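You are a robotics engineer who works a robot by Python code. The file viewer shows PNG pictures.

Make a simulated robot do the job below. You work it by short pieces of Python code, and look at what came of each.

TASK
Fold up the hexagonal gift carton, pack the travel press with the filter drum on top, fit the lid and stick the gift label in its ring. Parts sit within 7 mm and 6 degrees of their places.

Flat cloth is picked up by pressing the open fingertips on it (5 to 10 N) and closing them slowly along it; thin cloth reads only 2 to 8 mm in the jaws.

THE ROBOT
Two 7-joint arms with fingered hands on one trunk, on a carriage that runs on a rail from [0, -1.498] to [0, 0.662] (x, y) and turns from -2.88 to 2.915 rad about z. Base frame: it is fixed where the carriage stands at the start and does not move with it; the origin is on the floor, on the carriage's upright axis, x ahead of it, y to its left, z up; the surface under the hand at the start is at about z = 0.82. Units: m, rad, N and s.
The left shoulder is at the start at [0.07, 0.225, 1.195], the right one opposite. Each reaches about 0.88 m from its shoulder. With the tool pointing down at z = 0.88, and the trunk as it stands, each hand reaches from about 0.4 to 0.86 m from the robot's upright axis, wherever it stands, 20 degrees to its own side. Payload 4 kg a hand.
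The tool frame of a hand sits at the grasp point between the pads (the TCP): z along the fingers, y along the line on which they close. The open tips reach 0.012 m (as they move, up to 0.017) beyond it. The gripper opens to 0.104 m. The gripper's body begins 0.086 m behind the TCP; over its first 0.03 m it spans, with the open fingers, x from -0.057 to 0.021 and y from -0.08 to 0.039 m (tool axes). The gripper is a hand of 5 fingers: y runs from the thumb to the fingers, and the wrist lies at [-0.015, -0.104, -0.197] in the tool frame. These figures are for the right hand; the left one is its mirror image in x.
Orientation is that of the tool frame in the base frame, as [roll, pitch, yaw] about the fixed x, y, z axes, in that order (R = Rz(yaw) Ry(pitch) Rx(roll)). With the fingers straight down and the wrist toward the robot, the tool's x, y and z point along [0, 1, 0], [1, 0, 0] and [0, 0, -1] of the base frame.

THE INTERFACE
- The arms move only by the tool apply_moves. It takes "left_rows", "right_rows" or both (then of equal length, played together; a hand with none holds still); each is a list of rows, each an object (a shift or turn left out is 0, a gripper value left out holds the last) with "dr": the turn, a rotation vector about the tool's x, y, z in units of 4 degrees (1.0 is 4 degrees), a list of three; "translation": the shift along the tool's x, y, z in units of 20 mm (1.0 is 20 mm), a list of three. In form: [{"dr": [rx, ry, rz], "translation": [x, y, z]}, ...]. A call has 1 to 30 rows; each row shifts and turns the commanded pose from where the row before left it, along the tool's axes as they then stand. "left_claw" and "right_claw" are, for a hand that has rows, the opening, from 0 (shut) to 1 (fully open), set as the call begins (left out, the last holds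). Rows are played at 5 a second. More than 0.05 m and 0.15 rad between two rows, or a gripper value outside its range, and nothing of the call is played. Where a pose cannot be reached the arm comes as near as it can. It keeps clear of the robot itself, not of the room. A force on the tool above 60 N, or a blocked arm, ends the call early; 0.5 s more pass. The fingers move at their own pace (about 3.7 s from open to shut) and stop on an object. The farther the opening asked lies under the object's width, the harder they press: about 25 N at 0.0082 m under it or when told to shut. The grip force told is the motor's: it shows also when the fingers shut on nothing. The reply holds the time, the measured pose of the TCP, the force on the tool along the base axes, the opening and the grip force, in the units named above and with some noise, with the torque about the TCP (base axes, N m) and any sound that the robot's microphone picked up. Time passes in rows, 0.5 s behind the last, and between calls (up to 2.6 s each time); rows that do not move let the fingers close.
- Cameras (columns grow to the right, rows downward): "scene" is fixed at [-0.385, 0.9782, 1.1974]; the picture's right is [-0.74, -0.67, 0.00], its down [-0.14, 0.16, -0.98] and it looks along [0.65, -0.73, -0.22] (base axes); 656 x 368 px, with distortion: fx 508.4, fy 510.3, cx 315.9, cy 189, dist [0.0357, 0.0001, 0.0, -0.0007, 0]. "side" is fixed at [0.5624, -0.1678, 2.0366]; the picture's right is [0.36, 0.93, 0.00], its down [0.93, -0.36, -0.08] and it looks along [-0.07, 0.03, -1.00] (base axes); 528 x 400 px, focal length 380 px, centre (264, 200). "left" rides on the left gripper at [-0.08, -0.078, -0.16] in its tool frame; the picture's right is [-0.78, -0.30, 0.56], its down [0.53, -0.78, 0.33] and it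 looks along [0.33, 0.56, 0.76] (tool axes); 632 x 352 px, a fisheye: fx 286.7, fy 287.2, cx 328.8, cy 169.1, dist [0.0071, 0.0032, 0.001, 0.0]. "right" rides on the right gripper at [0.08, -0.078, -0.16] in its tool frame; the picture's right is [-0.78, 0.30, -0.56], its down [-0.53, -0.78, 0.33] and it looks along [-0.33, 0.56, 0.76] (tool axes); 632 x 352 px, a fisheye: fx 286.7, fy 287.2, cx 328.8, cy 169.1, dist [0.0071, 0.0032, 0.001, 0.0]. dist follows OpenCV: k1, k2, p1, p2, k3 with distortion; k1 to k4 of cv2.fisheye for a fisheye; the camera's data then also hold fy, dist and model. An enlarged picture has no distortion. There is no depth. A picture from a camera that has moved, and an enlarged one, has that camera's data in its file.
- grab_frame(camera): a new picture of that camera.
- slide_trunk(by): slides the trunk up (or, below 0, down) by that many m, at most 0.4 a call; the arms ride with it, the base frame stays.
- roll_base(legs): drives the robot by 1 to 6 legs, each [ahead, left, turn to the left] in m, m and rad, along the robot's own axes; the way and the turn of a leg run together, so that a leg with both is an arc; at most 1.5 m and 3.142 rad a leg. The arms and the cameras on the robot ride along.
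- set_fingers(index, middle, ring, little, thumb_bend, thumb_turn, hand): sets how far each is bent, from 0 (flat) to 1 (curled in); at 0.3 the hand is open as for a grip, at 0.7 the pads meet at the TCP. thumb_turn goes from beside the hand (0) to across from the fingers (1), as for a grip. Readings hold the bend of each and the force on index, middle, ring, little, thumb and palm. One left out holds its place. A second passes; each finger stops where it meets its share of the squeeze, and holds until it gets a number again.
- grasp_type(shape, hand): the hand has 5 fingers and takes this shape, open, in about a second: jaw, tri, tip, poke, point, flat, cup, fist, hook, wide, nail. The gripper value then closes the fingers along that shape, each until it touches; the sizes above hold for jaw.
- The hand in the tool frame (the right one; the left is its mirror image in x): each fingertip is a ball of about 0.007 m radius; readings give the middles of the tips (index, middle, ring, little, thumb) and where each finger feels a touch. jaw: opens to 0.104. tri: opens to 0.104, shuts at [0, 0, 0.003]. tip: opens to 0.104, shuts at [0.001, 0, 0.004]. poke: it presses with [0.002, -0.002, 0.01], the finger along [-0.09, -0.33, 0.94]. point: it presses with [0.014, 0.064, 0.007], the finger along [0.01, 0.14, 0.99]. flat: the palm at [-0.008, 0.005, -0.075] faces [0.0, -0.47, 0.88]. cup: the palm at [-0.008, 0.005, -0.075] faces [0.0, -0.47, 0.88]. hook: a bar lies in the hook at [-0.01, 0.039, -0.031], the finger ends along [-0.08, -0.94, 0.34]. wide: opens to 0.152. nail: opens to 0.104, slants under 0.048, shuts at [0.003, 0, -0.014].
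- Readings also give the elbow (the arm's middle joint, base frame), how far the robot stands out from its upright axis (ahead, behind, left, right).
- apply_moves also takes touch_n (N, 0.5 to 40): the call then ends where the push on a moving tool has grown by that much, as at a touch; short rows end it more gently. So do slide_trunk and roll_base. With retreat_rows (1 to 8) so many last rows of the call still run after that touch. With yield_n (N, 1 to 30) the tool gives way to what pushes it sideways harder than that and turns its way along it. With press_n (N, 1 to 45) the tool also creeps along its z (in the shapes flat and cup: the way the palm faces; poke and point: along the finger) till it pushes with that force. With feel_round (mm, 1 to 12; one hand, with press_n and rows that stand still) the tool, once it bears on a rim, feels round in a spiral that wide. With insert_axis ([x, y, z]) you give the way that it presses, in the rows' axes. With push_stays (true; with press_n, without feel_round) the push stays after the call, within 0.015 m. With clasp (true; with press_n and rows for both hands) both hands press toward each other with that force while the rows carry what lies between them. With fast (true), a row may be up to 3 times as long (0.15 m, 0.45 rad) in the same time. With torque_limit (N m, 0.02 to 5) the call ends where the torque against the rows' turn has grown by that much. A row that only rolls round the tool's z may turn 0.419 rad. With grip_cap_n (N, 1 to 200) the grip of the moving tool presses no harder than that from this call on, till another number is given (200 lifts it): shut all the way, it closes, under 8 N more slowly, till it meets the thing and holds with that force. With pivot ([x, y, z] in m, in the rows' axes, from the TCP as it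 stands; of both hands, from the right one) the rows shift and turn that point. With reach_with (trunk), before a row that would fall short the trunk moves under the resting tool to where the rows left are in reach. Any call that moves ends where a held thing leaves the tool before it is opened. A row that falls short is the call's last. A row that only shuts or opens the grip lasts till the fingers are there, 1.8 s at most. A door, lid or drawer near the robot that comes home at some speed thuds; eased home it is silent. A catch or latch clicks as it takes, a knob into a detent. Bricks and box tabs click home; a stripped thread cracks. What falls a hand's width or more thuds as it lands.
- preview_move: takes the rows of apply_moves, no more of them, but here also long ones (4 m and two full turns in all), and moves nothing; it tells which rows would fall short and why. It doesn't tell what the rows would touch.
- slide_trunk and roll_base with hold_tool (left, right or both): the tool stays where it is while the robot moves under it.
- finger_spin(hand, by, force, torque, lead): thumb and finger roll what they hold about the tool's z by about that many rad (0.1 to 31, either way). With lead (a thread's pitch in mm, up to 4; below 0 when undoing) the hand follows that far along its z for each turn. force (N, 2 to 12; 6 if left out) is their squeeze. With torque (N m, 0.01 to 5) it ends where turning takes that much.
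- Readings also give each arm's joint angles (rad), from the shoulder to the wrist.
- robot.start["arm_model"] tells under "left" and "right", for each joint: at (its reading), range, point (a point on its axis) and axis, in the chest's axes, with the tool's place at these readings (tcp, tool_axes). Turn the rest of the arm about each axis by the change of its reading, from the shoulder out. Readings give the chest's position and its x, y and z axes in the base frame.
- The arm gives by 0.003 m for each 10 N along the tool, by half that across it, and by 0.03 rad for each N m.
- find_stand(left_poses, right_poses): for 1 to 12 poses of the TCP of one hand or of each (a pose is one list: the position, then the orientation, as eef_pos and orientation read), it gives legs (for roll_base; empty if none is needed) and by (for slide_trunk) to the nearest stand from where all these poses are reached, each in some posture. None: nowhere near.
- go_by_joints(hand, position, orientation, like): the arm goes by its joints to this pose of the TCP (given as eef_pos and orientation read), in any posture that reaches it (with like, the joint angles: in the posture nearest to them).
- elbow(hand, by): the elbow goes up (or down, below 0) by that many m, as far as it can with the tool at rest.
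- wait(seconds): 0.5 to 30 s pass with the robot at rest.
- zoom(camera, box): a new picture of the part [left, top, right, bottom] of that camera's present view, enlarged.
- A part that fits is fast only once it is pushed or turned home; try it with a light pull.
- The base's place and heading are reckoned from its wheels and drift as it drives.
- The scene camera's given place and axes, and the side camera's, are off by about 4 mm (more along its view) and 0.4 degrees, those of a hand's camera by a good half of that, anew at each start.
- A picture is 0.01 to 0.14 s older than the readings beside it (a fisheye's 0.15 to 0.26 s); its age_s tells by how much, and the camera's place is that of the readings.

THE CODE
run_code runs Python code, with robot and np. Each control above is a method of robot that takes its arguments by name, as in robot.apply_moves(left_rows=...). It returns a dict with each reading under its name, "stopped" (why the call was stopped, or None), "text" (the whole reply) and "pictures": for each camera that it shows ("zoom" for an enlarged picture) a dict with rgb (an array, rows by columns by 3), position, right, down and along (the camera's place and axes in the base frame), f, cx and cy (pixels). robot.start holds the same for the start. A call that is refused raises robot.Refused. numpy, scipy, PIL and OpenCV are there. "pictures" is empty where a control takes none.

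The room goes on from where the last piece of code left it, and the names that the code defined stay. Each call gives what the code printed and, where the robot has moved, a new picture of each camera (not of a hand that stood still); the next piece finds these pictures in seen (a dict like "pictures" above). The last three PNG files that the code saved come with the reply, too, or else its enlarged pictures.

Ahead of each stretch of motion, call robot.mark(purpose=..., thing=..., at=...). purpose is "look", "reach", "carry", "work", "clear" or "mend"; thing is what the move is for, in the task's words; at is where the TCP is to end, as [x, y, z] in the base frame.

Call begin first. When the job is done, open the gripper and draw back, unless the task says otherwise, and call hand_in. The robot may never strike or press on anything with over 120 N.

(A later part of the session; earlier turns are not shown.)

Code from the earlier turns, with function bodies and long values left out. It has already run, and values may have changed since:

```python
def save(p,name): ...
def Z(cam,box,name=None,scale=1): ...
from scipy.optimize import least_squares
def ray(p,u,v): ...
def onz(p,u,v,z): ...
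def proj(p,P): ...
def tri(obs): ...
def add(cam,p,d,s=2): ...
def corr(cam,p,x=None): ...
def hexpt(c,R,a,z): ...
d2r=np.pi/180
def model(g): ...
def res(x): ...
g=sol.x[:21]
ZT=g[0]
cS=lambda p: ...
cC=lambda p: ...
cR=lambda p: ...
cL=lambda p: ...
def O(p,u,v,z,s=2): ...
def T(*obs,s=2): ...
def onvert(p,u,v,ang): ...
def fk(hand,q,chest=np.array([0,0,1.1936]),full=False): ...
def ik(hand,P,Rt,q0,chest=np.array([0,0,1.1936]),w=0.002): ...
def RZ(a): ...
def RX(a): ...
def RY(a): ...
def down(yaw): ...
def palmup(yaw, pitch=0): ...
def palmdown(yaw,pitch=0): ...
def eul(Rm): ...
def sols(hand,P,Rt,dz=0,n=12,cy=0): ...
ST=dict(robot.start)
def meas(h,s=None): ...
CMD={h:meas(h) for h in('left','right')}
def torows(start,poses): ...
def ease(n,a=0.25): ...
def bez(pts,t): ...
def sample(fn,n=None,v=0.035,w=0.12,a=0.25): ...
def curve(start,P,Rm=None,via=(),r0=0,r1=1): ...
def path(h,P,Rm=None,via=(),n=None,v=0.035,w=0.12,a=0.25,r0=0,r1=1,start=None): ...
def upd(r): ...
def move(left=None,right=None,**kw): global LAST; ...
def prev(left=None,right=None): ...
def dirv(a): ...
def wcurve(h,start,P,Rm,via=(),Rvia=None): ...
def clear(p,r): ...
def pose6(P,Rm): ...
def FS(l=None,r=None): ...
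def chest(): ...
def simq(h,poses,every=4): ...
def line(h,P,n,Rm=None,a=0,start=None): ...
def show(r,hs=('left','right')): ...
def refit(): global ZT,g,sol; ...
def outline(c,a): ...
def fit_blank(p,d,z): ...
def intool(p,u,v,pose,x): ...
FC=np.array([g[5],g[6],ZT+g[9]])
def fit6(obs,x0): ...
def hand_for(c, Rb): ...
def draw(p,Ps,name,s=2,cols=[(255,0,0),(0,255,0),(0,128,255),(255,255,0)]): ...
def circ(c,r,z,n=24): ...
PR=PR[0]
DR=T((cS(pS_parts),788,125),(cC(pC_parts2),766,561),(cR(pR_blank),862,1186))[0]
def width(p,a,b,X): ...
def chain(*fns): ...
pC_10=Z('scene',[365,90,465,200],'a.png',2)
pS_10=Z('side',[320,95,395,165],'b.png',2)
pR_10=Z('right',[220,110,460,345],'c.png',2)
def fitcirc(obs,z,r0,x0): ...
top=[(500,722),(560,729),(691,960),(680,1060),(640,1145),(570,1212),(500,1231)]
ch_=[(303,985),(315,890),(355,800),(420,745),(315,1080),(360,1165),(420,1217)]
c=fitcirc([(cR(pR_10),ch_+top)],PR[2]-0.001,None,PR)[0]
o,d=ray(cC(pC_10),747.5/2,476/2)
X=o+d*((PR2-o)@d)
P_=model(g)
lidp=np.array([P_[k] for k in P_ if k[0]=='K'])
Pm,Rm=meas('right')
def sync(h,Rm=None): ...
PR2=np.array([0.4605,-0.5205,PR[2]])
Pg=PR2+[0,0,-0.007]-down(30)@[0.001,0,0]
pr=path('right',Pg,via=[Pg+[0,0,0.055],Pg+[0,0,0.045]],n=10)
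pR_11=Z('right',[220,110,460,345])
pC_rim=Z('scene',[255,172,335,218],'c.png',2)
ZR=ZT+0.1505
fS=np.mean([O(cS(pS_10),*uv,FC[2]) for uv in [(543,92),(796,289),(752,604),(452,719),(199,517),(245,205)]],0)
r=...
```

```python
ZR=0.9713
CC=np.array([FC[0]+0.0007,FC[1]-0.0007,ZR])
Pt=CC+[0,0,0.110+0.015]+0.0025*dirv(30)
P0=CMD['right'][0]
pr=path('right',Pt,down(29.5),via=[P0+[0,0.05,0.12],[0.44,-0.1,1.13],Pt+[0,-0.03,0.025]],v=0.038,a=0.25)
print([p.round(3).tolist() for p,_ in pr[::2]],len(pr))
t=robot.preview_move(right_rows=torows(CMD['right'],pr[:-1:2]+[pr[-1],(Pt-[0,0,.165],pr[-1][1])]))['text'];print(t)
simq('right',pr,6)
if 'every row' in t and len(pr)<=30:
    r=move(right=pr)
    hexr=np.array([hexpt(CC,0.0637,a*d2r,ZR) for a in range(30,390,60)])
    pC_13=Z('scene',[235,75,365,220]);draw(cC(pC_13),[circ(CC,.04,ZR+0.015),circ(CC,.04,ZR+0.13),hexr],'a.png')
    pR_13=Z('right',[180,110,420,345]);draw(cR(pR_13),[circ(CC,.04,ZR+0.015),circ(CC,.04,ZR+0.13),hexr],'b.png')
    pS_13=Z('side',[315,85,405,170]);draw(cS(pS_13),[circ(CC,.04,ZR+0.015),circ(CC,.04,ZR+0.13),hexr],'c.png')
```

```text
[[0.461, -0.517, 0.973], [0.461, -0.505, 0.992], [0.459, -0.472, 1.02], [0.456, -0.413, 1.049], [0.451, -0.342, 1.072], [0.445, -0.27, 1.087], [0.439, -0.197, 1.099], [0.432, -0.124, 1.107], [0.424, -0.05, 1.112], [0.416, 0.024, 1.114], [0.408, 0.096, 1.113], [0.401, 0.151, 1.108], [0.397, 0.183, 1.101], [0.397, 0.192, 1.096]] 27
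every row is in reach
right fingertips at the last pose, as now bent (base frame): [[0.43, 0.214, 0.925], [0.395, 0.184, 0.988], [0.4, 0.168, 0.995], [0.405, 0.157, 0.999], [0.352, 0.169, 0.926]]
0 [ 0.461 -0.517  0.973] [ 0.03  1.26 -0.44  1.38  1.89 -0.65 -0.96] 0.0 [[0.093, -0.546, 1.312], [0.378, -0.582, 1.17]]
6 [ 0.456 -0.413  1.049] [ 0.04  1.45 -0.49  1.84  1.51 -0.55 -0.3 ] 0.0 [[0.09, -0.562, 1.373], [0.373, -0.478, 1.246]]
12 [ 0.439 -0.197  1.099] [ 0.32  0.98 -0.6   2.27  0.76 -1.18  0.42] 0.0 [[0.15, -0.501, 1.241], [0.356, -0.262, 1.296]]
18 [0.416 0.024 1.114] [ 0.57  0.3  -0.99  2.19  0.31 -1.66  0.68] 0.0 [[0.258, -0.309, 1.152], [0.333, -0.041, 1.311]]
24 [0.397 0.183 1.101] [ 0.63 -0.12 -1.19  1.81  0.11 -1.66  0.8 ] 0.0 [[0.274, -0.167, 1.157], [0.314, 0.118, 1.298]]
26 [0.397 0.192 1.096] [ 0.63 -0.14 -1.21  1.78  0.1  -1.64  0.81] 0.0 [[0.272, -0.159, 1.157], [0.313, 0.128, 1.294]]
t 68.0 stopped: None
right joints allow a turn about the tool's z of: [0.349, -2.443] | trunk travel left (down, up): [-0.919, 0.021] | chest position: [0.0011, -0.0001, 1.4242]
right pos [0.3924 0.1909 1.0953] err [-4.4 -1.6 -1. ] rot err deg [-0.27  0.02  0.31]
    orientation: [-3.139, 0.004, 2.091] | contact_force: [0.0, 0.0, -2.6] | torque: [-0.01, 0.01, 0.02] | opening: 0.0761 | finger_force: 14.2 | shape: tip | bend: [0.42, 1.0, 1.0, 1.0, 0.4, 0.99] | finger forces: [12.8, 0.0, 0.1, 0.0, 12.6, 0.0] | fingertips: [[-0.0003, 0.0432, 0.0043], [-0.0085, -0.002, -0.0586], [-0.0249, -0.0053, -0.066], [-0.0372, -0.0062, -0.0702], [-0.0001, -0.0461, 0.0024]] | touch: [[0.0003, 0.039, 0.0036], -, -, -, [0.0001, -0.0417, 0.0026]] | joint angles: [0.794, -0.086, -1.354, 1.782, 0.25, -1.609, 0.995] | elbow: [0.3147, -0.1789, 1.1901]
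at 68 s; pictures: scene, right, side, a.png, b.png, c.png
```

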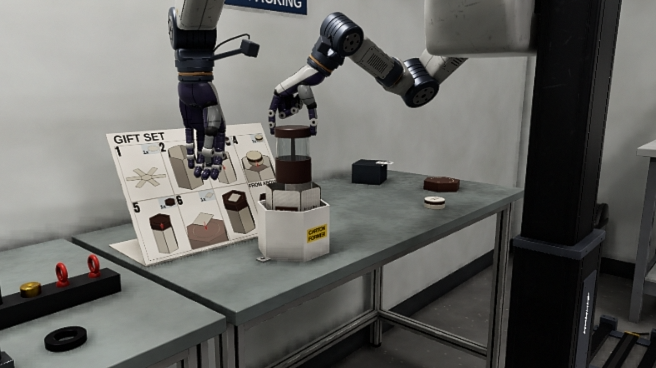

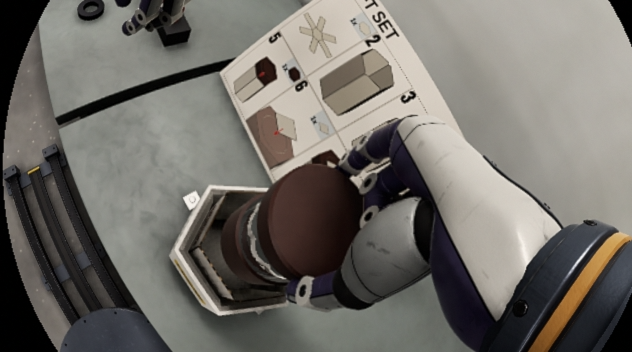

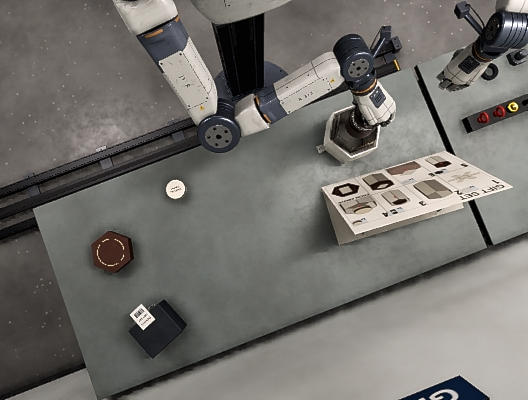

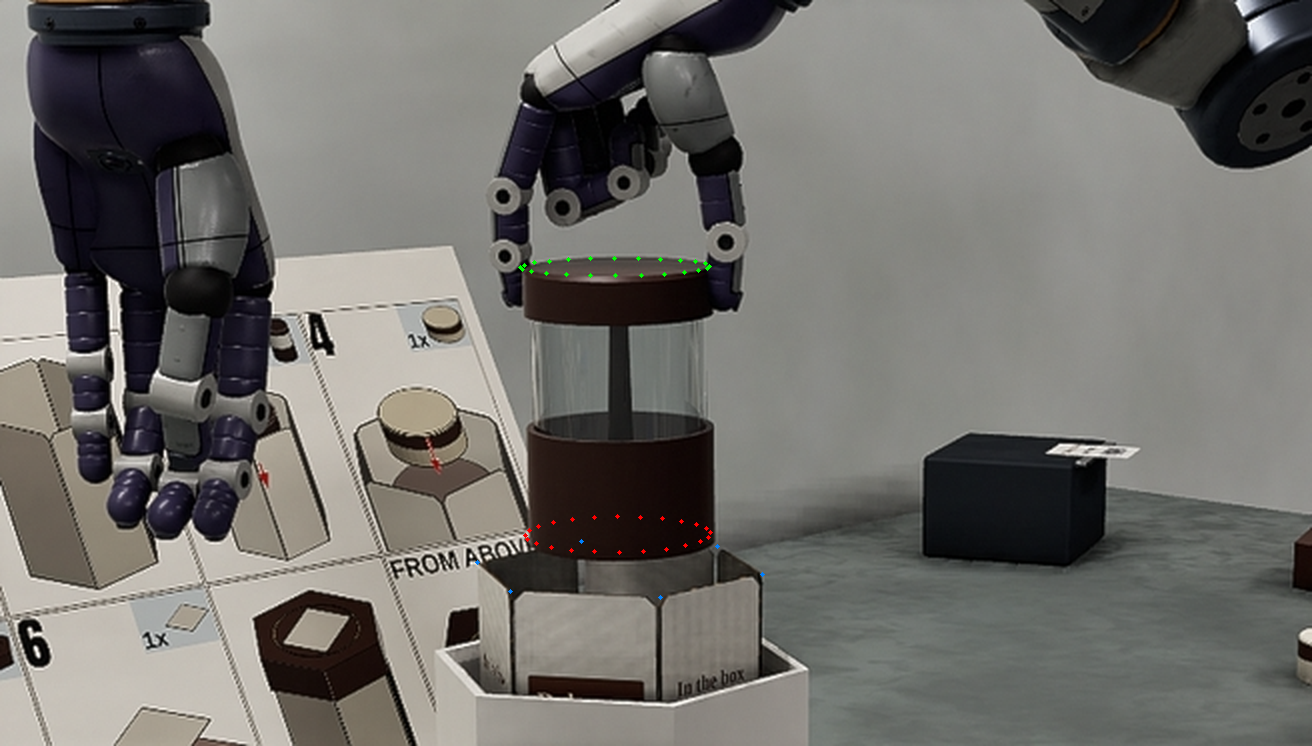

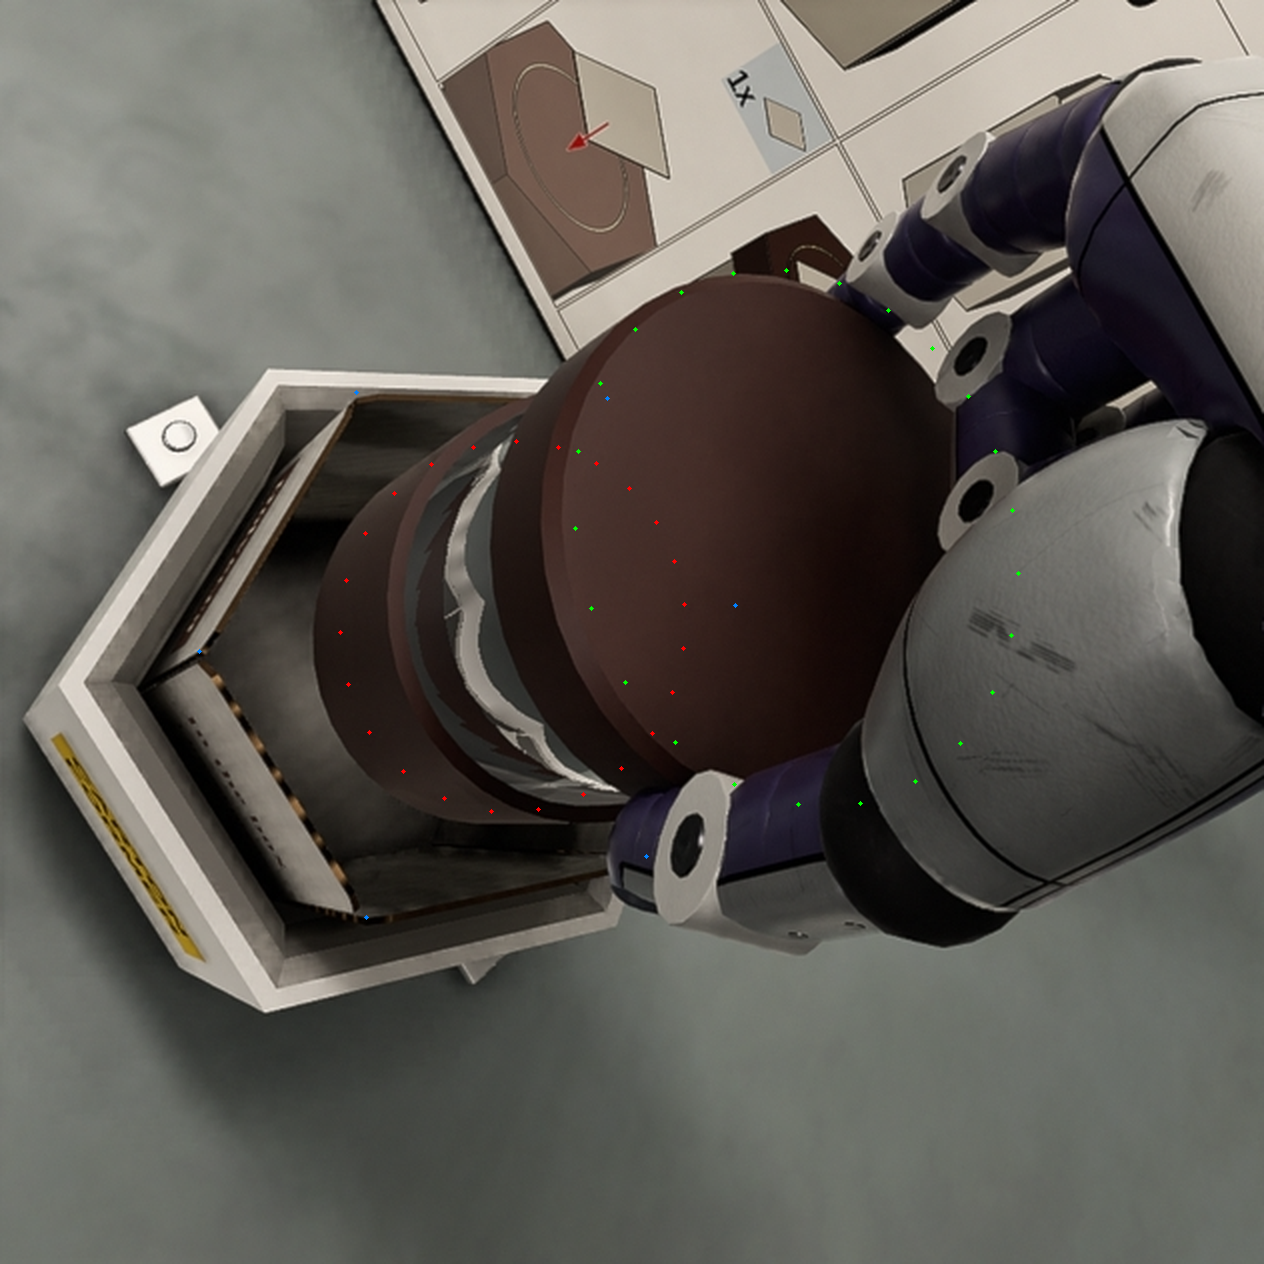

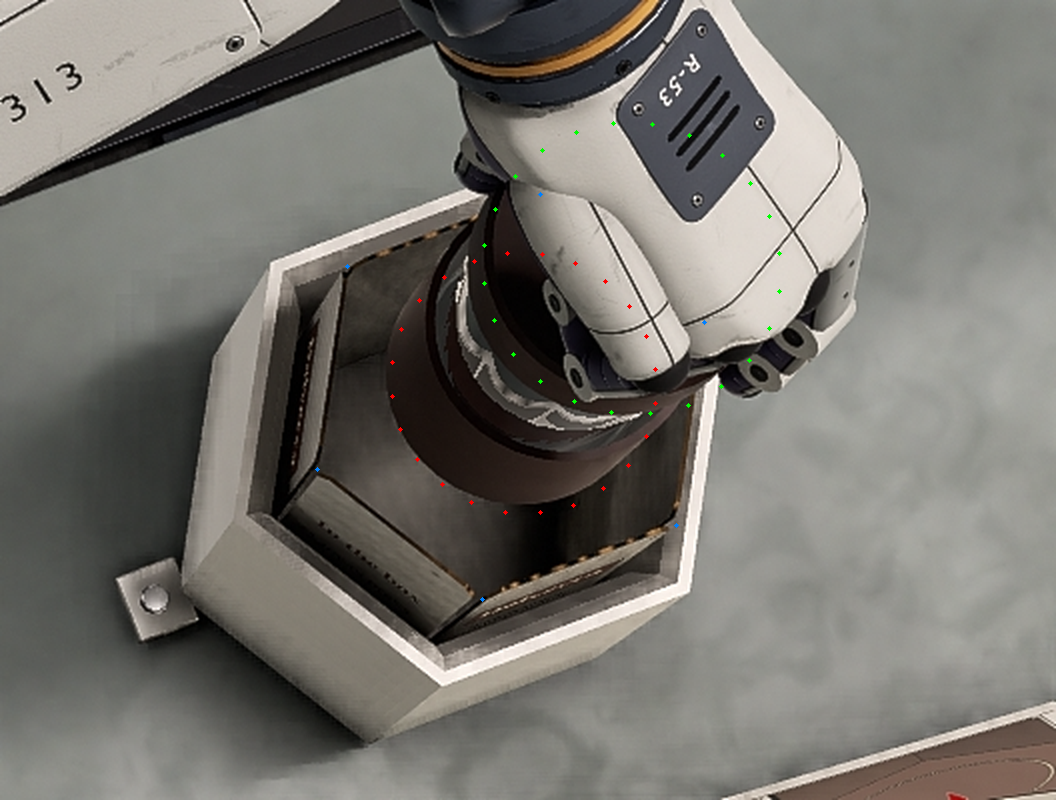

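```python
P0=CMD['right'][0]
r=move(right=path('right',P0+[0.0045,0.0012,-0.108],via=[P0+[0.0045,0.0012,-0.03]],n=9))
pC_13=Z('scene',[250,140,345,218]);draw(cC(pC_13),[circ(CC,.04,ZR+0.022),hexr],'a.png')
pR_13=Z('right',[180,110,420,345]);draw(cR(pR_13),[circ(CC,.04,ZR+0.022),hexr],'b.png')
pS_13=Z('side',[315,85,405,170]);draw(cS(pS_13),[circ(CC,.04,ZR+0.022),hexr],'c.png')
print(meas('right')[0]-CC)
```

```text
t 70.1 stopped: None
right joints allow a turn about the tool's z of: [0.524, -2.094] | trunk travel left (down, up): [-0.919, 0.021] | chest position: [0.0008, 0.0, 1.4241]
right pos [0.398  0.1929 0.9855] err [-3.3 -0.8 -2.8] rot err deg [-0.17  0.07  0.31]
    orientation: [-3.139, 0.002, 2.091] | contact_force: [-0.2, -0.1, -2.1] | torque: [0.02, 0.0, 0.03] | opening: 0.0761 | finger_force: 13.4 | shape: tip | bend: [0.42, 1.0, 1.0, 1.0, 0.4, 0.99] | finger forces: [12.7, 0.1, 0.0, 0.0, 12.7, 0.0] | fingertips: [[-0.0003, 0.0432, 0.0043], [-0.0085, -0.002, -0.0586], [-0.0249, -0.0053, -0.066], [-0.0372, -0.0062, -0.0702], [-0.0001, -0.0461, 0.0024]] | touch: [[-0.0002, 0.0385, 0.0036], -, -, -, [-0.0003, -0.0407, 0.0027]] | joint angles: [0.805, -0.04, -1.583, 1.578, 0.22, -1.314, 1.161] | elbow: [0.3131, -0.1898, 1.1883]
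[0.0033 0.0017 0.0142]
at 70 s; pictures: scene, right, side, a.png, b.png, c.png
```

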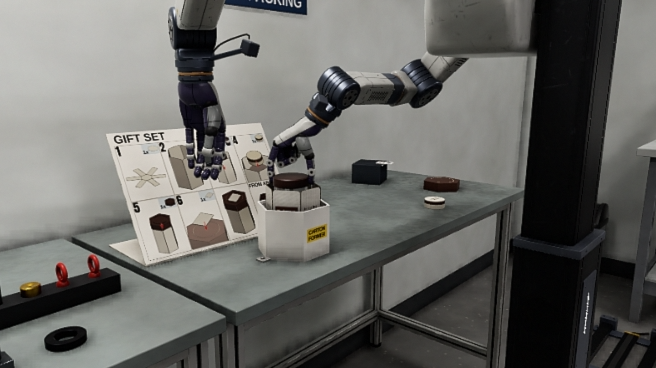

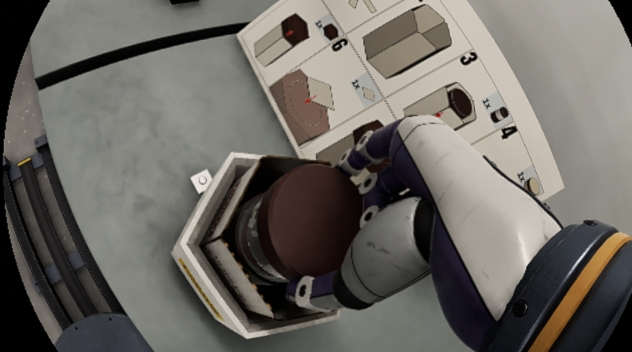

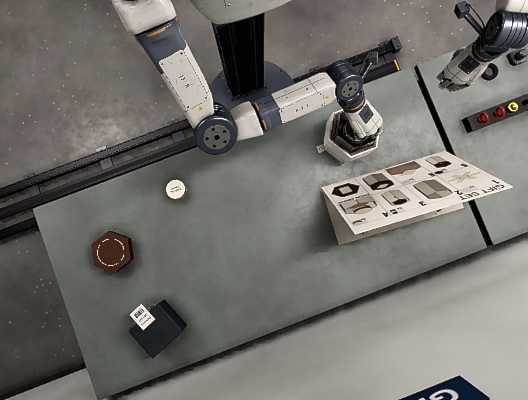

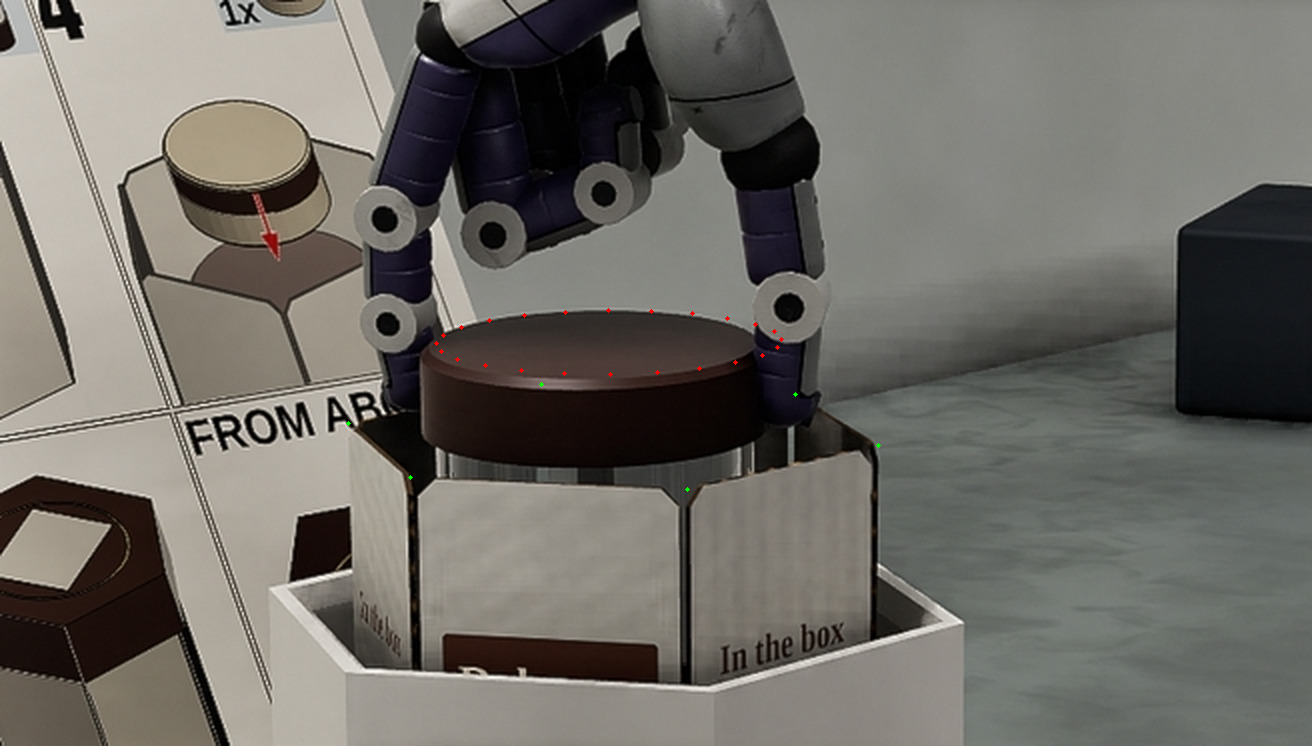

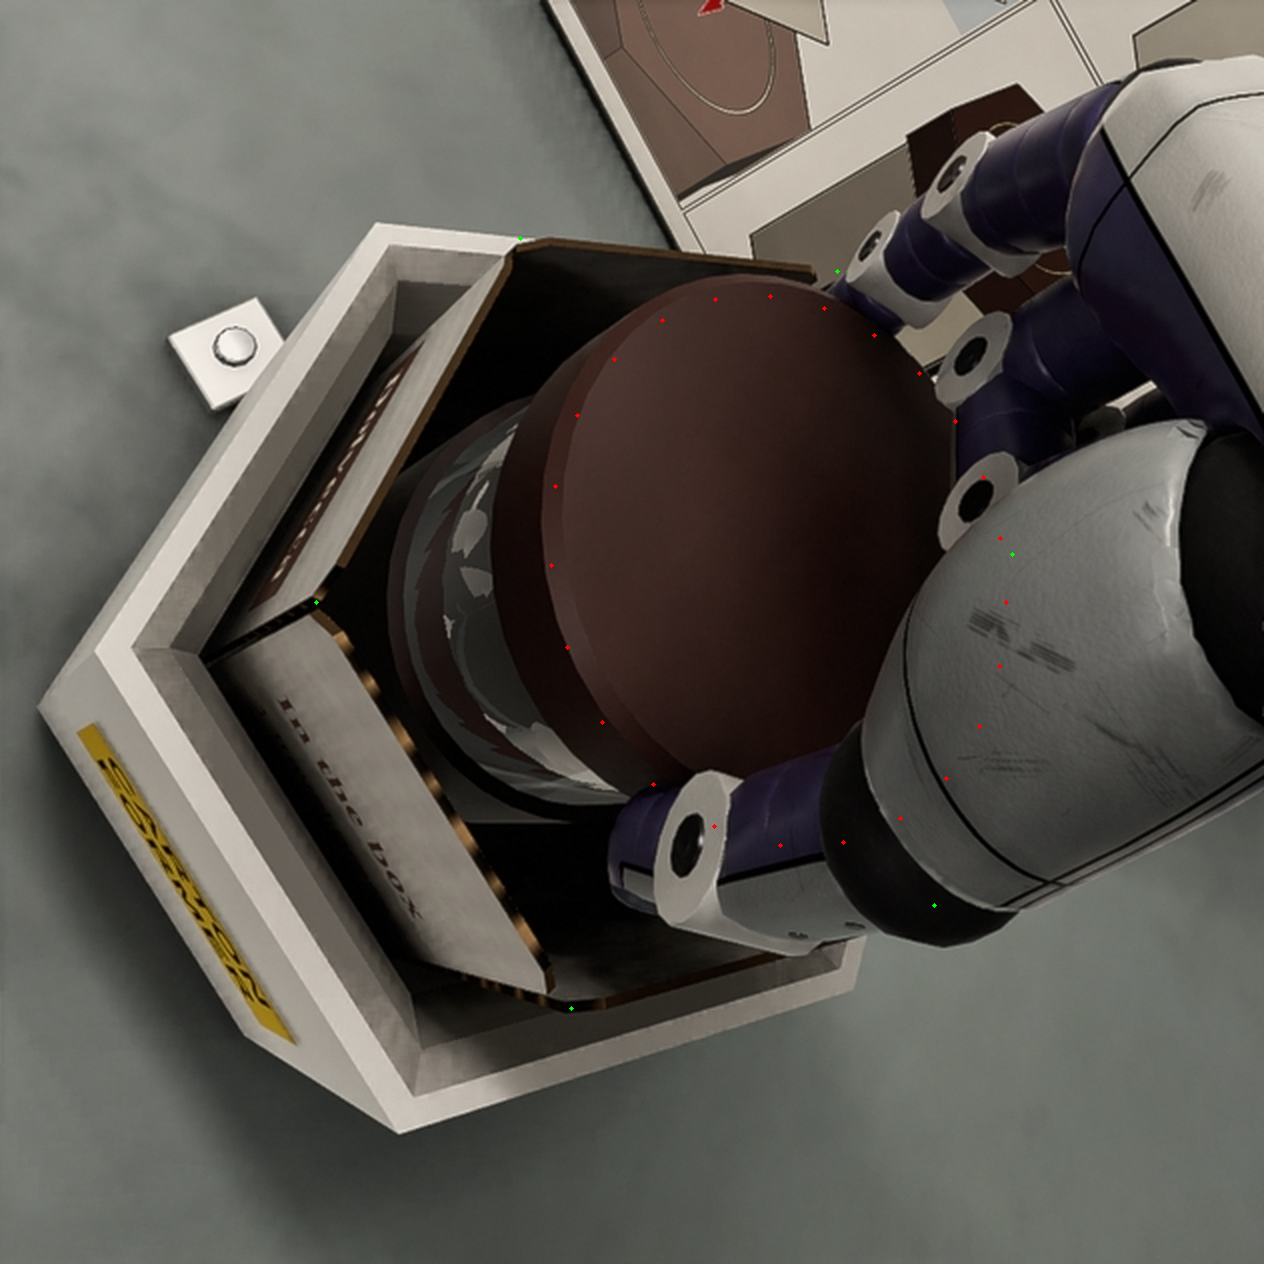

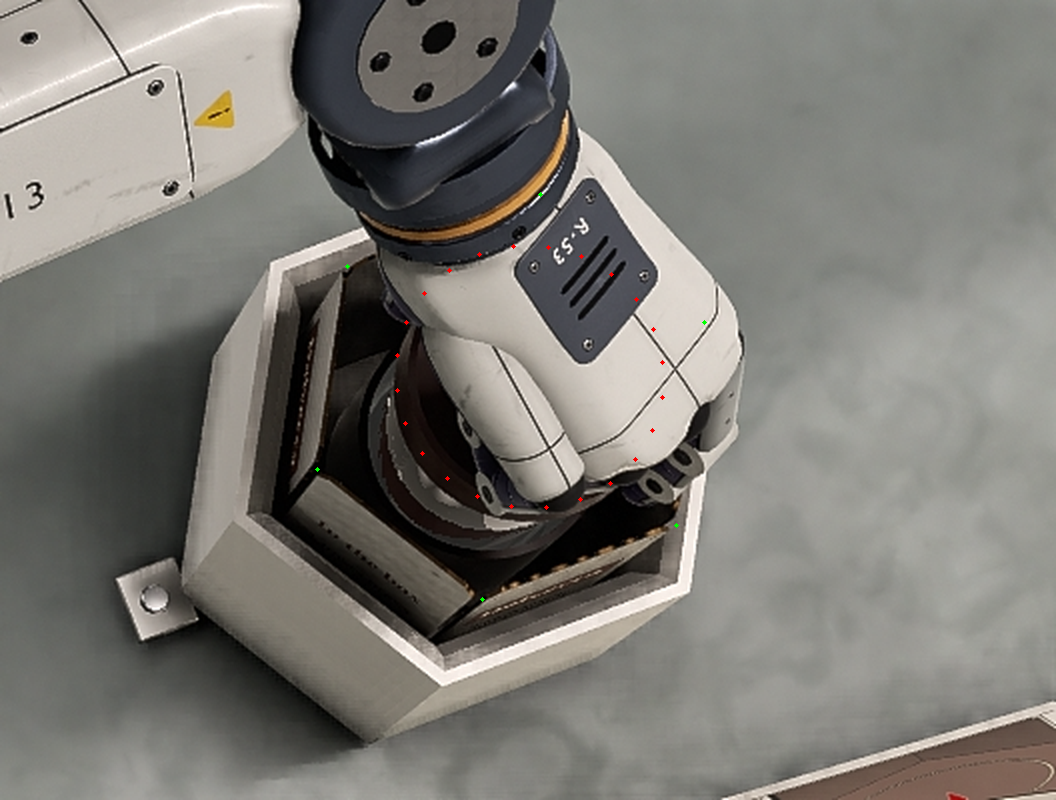

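```python
P0=CMD['right'][0];d=np.array([-0.0018,-0.0026,0])
p1=line('right',P0+d+[0,0,-0.006],2);p2=line('right',P0+d+[0,0,-0.048],9,start=p1[-1]);p3=line('right',P0+d+[0,0,-0.059],6,start=p2[-1])
r=move(right=p1+p2+p3,touch_n=3)
pC_13=Z('scene',[250,140,345,218]);draw(cC(pC_13),[hexr],'a.png')
pR_13=Z('right',[180,110,420,345]);draw(cR(pR_13),[circ(CC,.04,PR[2]-0.0006),hexr],'b.png')
print(meas('right')[0]-CC)
```

```text
t 74.0 stopped: stopped in row 17 (right hand): the force on the tool changed by as much as was asked; the commanded pose now lies on the row's line, as far along as the tool got
right joints allow a turn about the tool's z of: [0.524, -1.047] | trunk travel left (down, up): [-0.919, 0.021] | chest position: [0.001, 0.0, 1.4237]
right pos [0.3949 0.1921 0.9317] err [0. 0. 0.] rot err deg [0. 0. 0.]
    orientation: [-3.139, 0.002, 2.091] | contact_force: [-0.4, -0.3, -1.8] | torque: [0.03, 0.0, -0.01] | opening: 0.0758 | finger_force: 14.0 | shape: tip | bend: [0.42, 1.0, 1.0, 1.0, 0.4, 1.0] | finger forces: [12.6, 0.1, 0.1, 0.1, 12.7, 0.0] | fingertips: [[-0.0003, 0.0432, 0.0043], [-0.0085, -0.002, -0.0586], [-0.0249, -0.0053, -0.066], [-0.0372, -0.0062, -0.0702], [-0.0001, -0.0461, 0.0024]] | touch: [[0.0002, 0.0381, 0.0051], -, -, -, [0.0001, -0.0409, 0.0029]] | joint angles: [0.733, -0.042, -1.62, 1.461, 0.145, -1.196, 1.178] | elbow: [0.296, -0.1919, 1.171]
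[ 0.0002  0.0009 -0.0396]
at 74 s; pictures: scene, right, side, a.png, b.png
```

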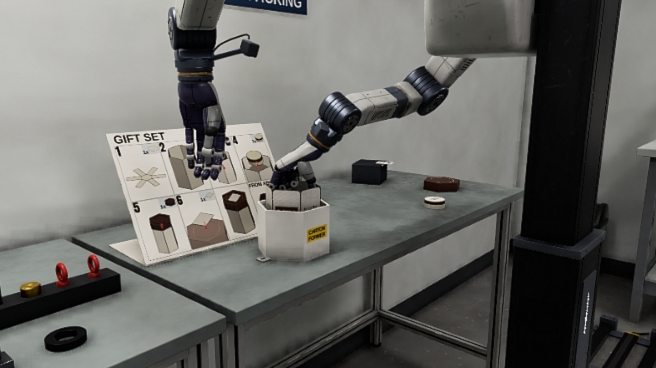

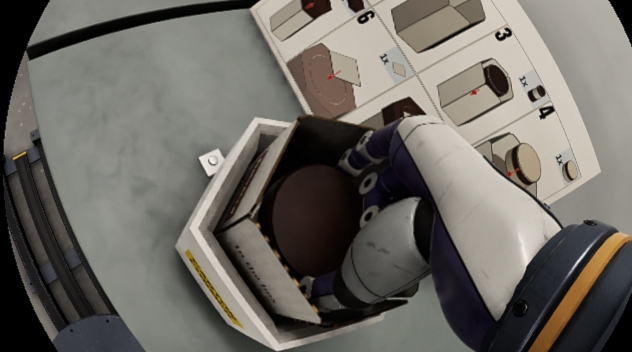

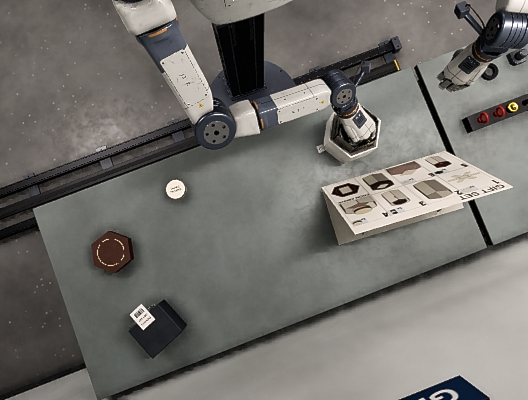

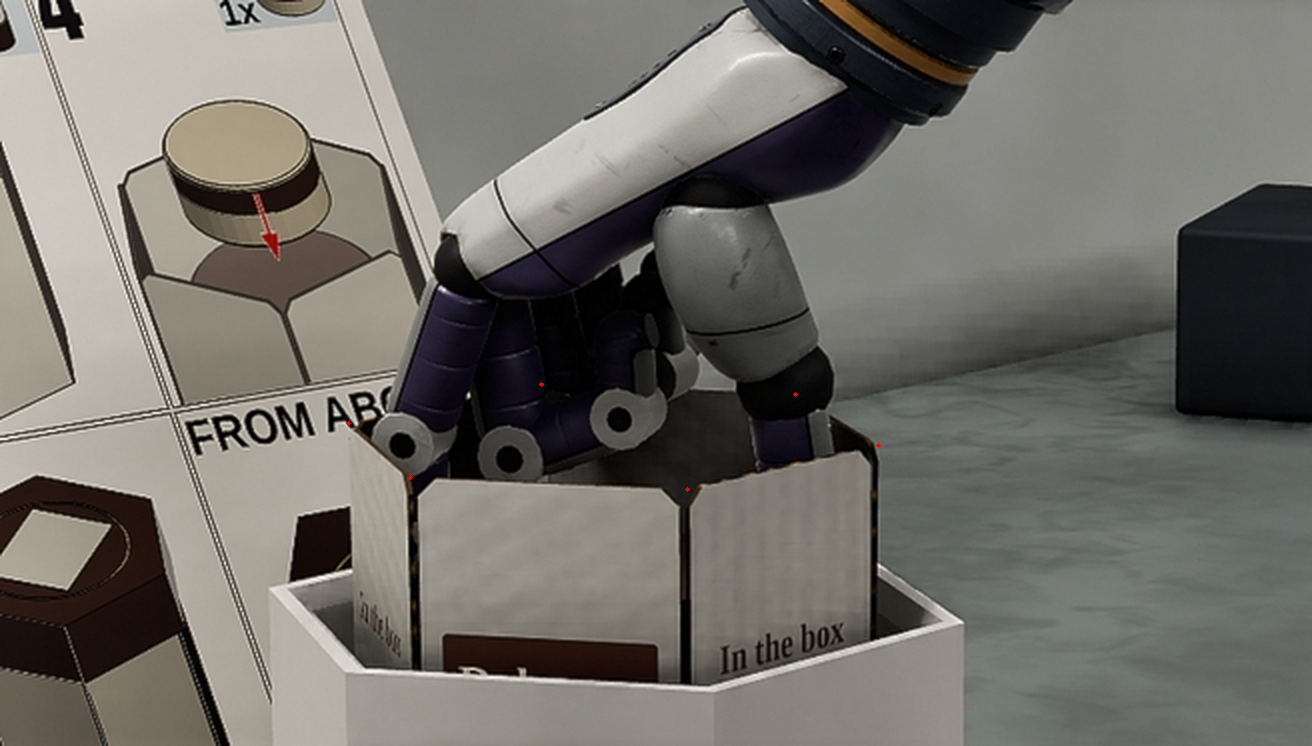

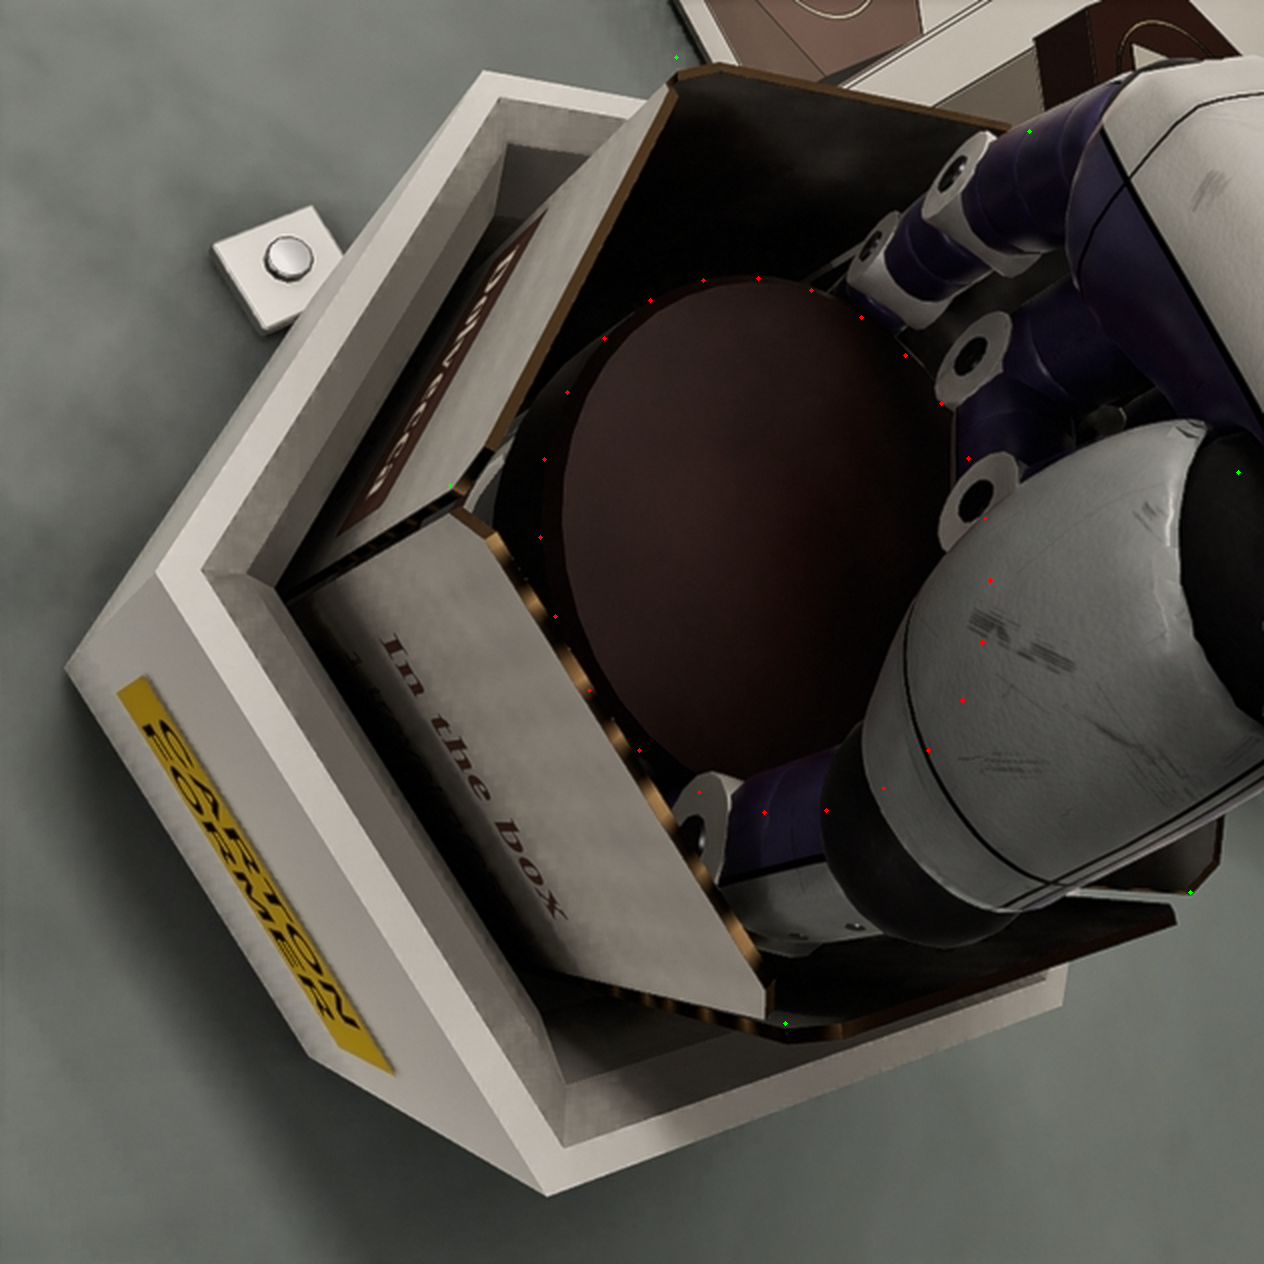

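```python
robot.mark(purpose='clear',thing='travel press',at=(CC+[0,0,0.04]).tolist())
r=move(right=[CMD['right']]*3,right_claw=0.82)
pR_13=Z('right',[180,110,420,345]);draw(cR(pR_13),[circ(CC,.04,PR[2]-0.0006),hexr],'b.png',1.5)
pS_d=Z('side',[150,168,200,210]);draw(cS(pS_d),[circ(DR,.0303,DR[2])],'c.png',1.5)
```

```text
t 75.7 stopped: None
right joints allow a turn about the tool's z of: [0.524, -1.047] | trunk travel left (down, up): [-0.919, 0.021] | chest position: [0.0006, -0.0001, 1.4238]
right pos [0.3948 0.1921 0.9317] err [-0.1  0.   0. ] rot err deg [0. 0. 0.]
    orientation: [-3.139, 0.002, 2.091] | contact_force: [0.2, 0.9, -0.5] | mean force: [-0.07, 0.13, -0.32] | torque: [0.0, 0.04, 0.0] | opening: 0.0855 | finger_force: 0.1 | shape: tip | bend: [0.37, 0.93, 0.95, 0.97, 0.37, 0.98] | finger forces: [0.1, 0.0, 0.1, 0.0, 0.0, 0.0] | fingertips: [[0.0, 0.0502, 0.0042], [-0.0092, -0.0045, -0.0469], [-0.0249, -0.0065, -0.0557], [-0.0367, -0.0085, -0.0638], [0.0002, -0.0496, 0.0028]] | joint angles: [0.731, -0.042, -1.62, 1.459, 0.145, -1.194, 1.178] | elbow: [0.296, -0.1919, 1.171]
at 76 s; pictures: scene, right, side, b.png, c.png
```

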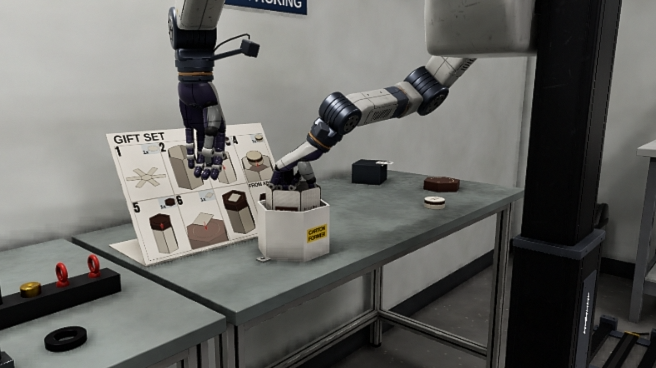

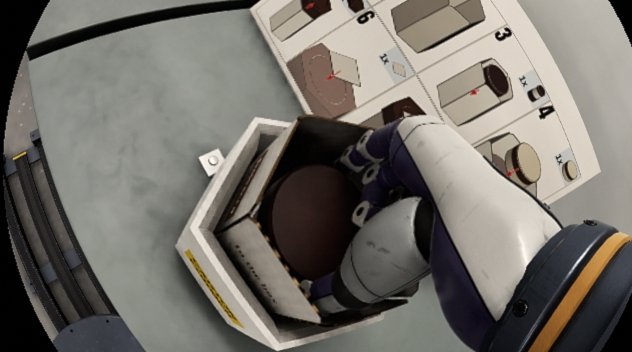

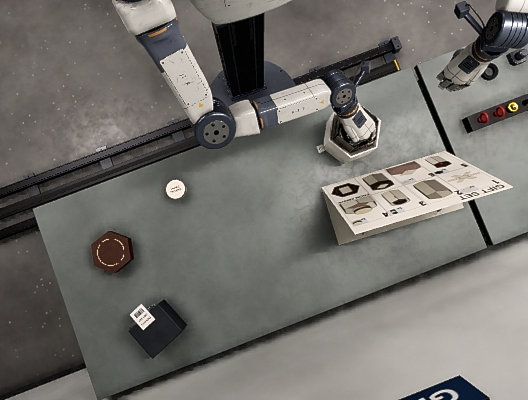

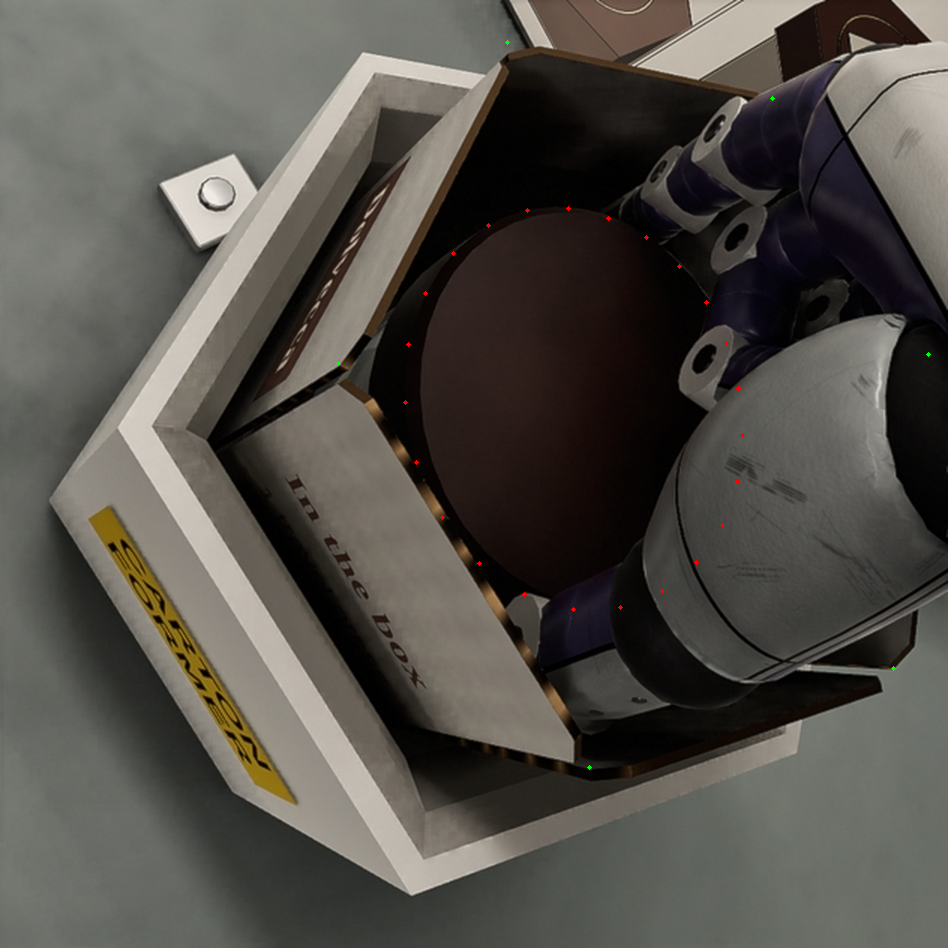

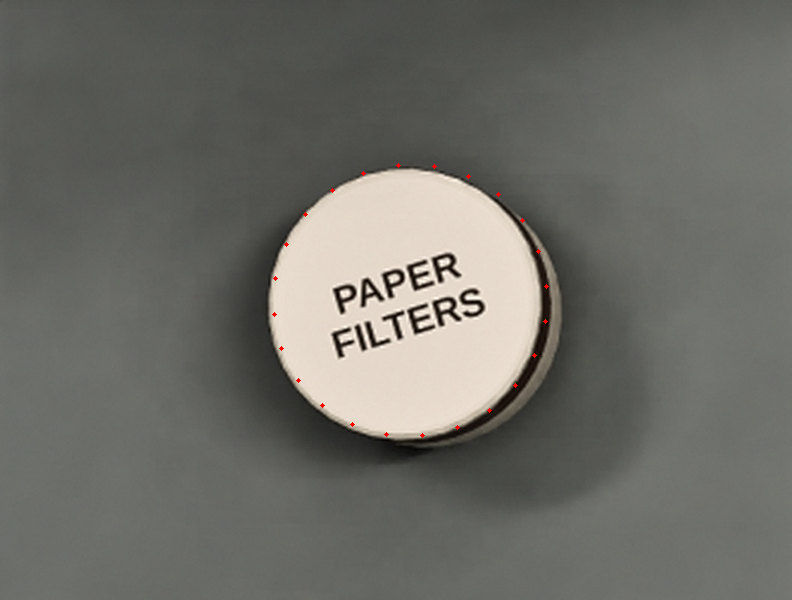

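```python
CMD['right']=(CMD['right'][0],meas('right')[1])
DR=np.array([0.354,-0.382,0.8458])
P0,R0=CMD['right'];Ph=DR+[0,0,0.028]
pr=sample(chain(curve((P0,R0),P0+[0,0,0.058]),curve((P0+[0,0,0.058],R0),Ph,down(30),via=[P0+[0,0,0.13],[0.38,-0.1,1.02],Ph+[0,0,0.10]])),v=0.04,a=0.25)
print([p.round(3).tolist() for p,_ in pr[::2]],len(pr))
t=robot.preview_move(right_rows=torows(CMD['right'],pr+[(DR-[0,0,.008],down(30))]))['text'];print(t)
if 'every row' in t:
    robot.mark(purpose='reach',thing='filter drum',at=(DR-[0,0,.007]).tolist())
    r=move(right=pr)
    pR_14=Z('right',[200,130,400,330]);draw(cR(pR_14),[circ(DR,.0303,DR[2])],'a.png')
    pS_14=Z('side',[320,95,395,165]);draw(cS(pS_14),[circ(FC,.04,PR[2]-0.0006),hexr],'b.png')
```

```text
[[0.395, 0.192, 0.935], [0.395, 0.192, 0.961], [0.394, 0.182, 1.009], [0.39, 0.11, 1.025], [0.385, 0.033, 1.024], [0.38, -0.043, 1.016], [0.375, -0.119, 1.004], [0.369, -0.195, 0.988], [0.364, -0.269, 0.966], [0.358, -0.336, 0.935], [0.355, -0.374, 0.901], [0.354, -0.382, 0.877]] 24
every row is in reach
right fingertips at the last pose, as now bent (base frame): [[0.398, -0.358, 0.833], [0.355, -0.393, 0.884], [0.362, -0.408, 0.893], [0.365, -0.418, 0.9], [0.311, -0.408, 0.834]]
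t 81.0 stopped: None
right joints allow a turn about the tool's z of: [3.142, -4.712] | trunk travel left (down, up): [-0.919, 0.021] | chest position: [0.0006, 0.0, 1.4245]
right pos [ 0.3535 -0.3842  0.8718] err [-0.5 -2.2 -2. ] rot err deg [-0.08 -0.09 -0.08]
    orientation: [3.141, 0.002, 2.093] | contact_force: [0.8, 0.5, -0.2] | torque: [-0.01, 0.03, 0.01] | opening: 0.0855 | finger_force: 0.0 | shape: tip | bend: [0.37, 0.93, 0.95, 0.96, 0.37, 0.98] | finger forces: [0.1, 0.0, 0.0, 0.0, 0.0, 0.1] | fingertips: [[0.0, 0.0502, 0.0042], [-0.0092, -0.0045, -0.0469], [-0.0249, -0.0065, -0.0557], [-0.0351, -0.0081, -0.0617], [0.0002, -0.0496, 0.0028]] | joint angles: [0.297, 1.312, -1.309, 1.702, -0.14, -0.075, 1.206] | elbow: [0.1077, -0.5464, 1.3238]
at 81 s; pictures: scene, right, side, a.png, b.png
```

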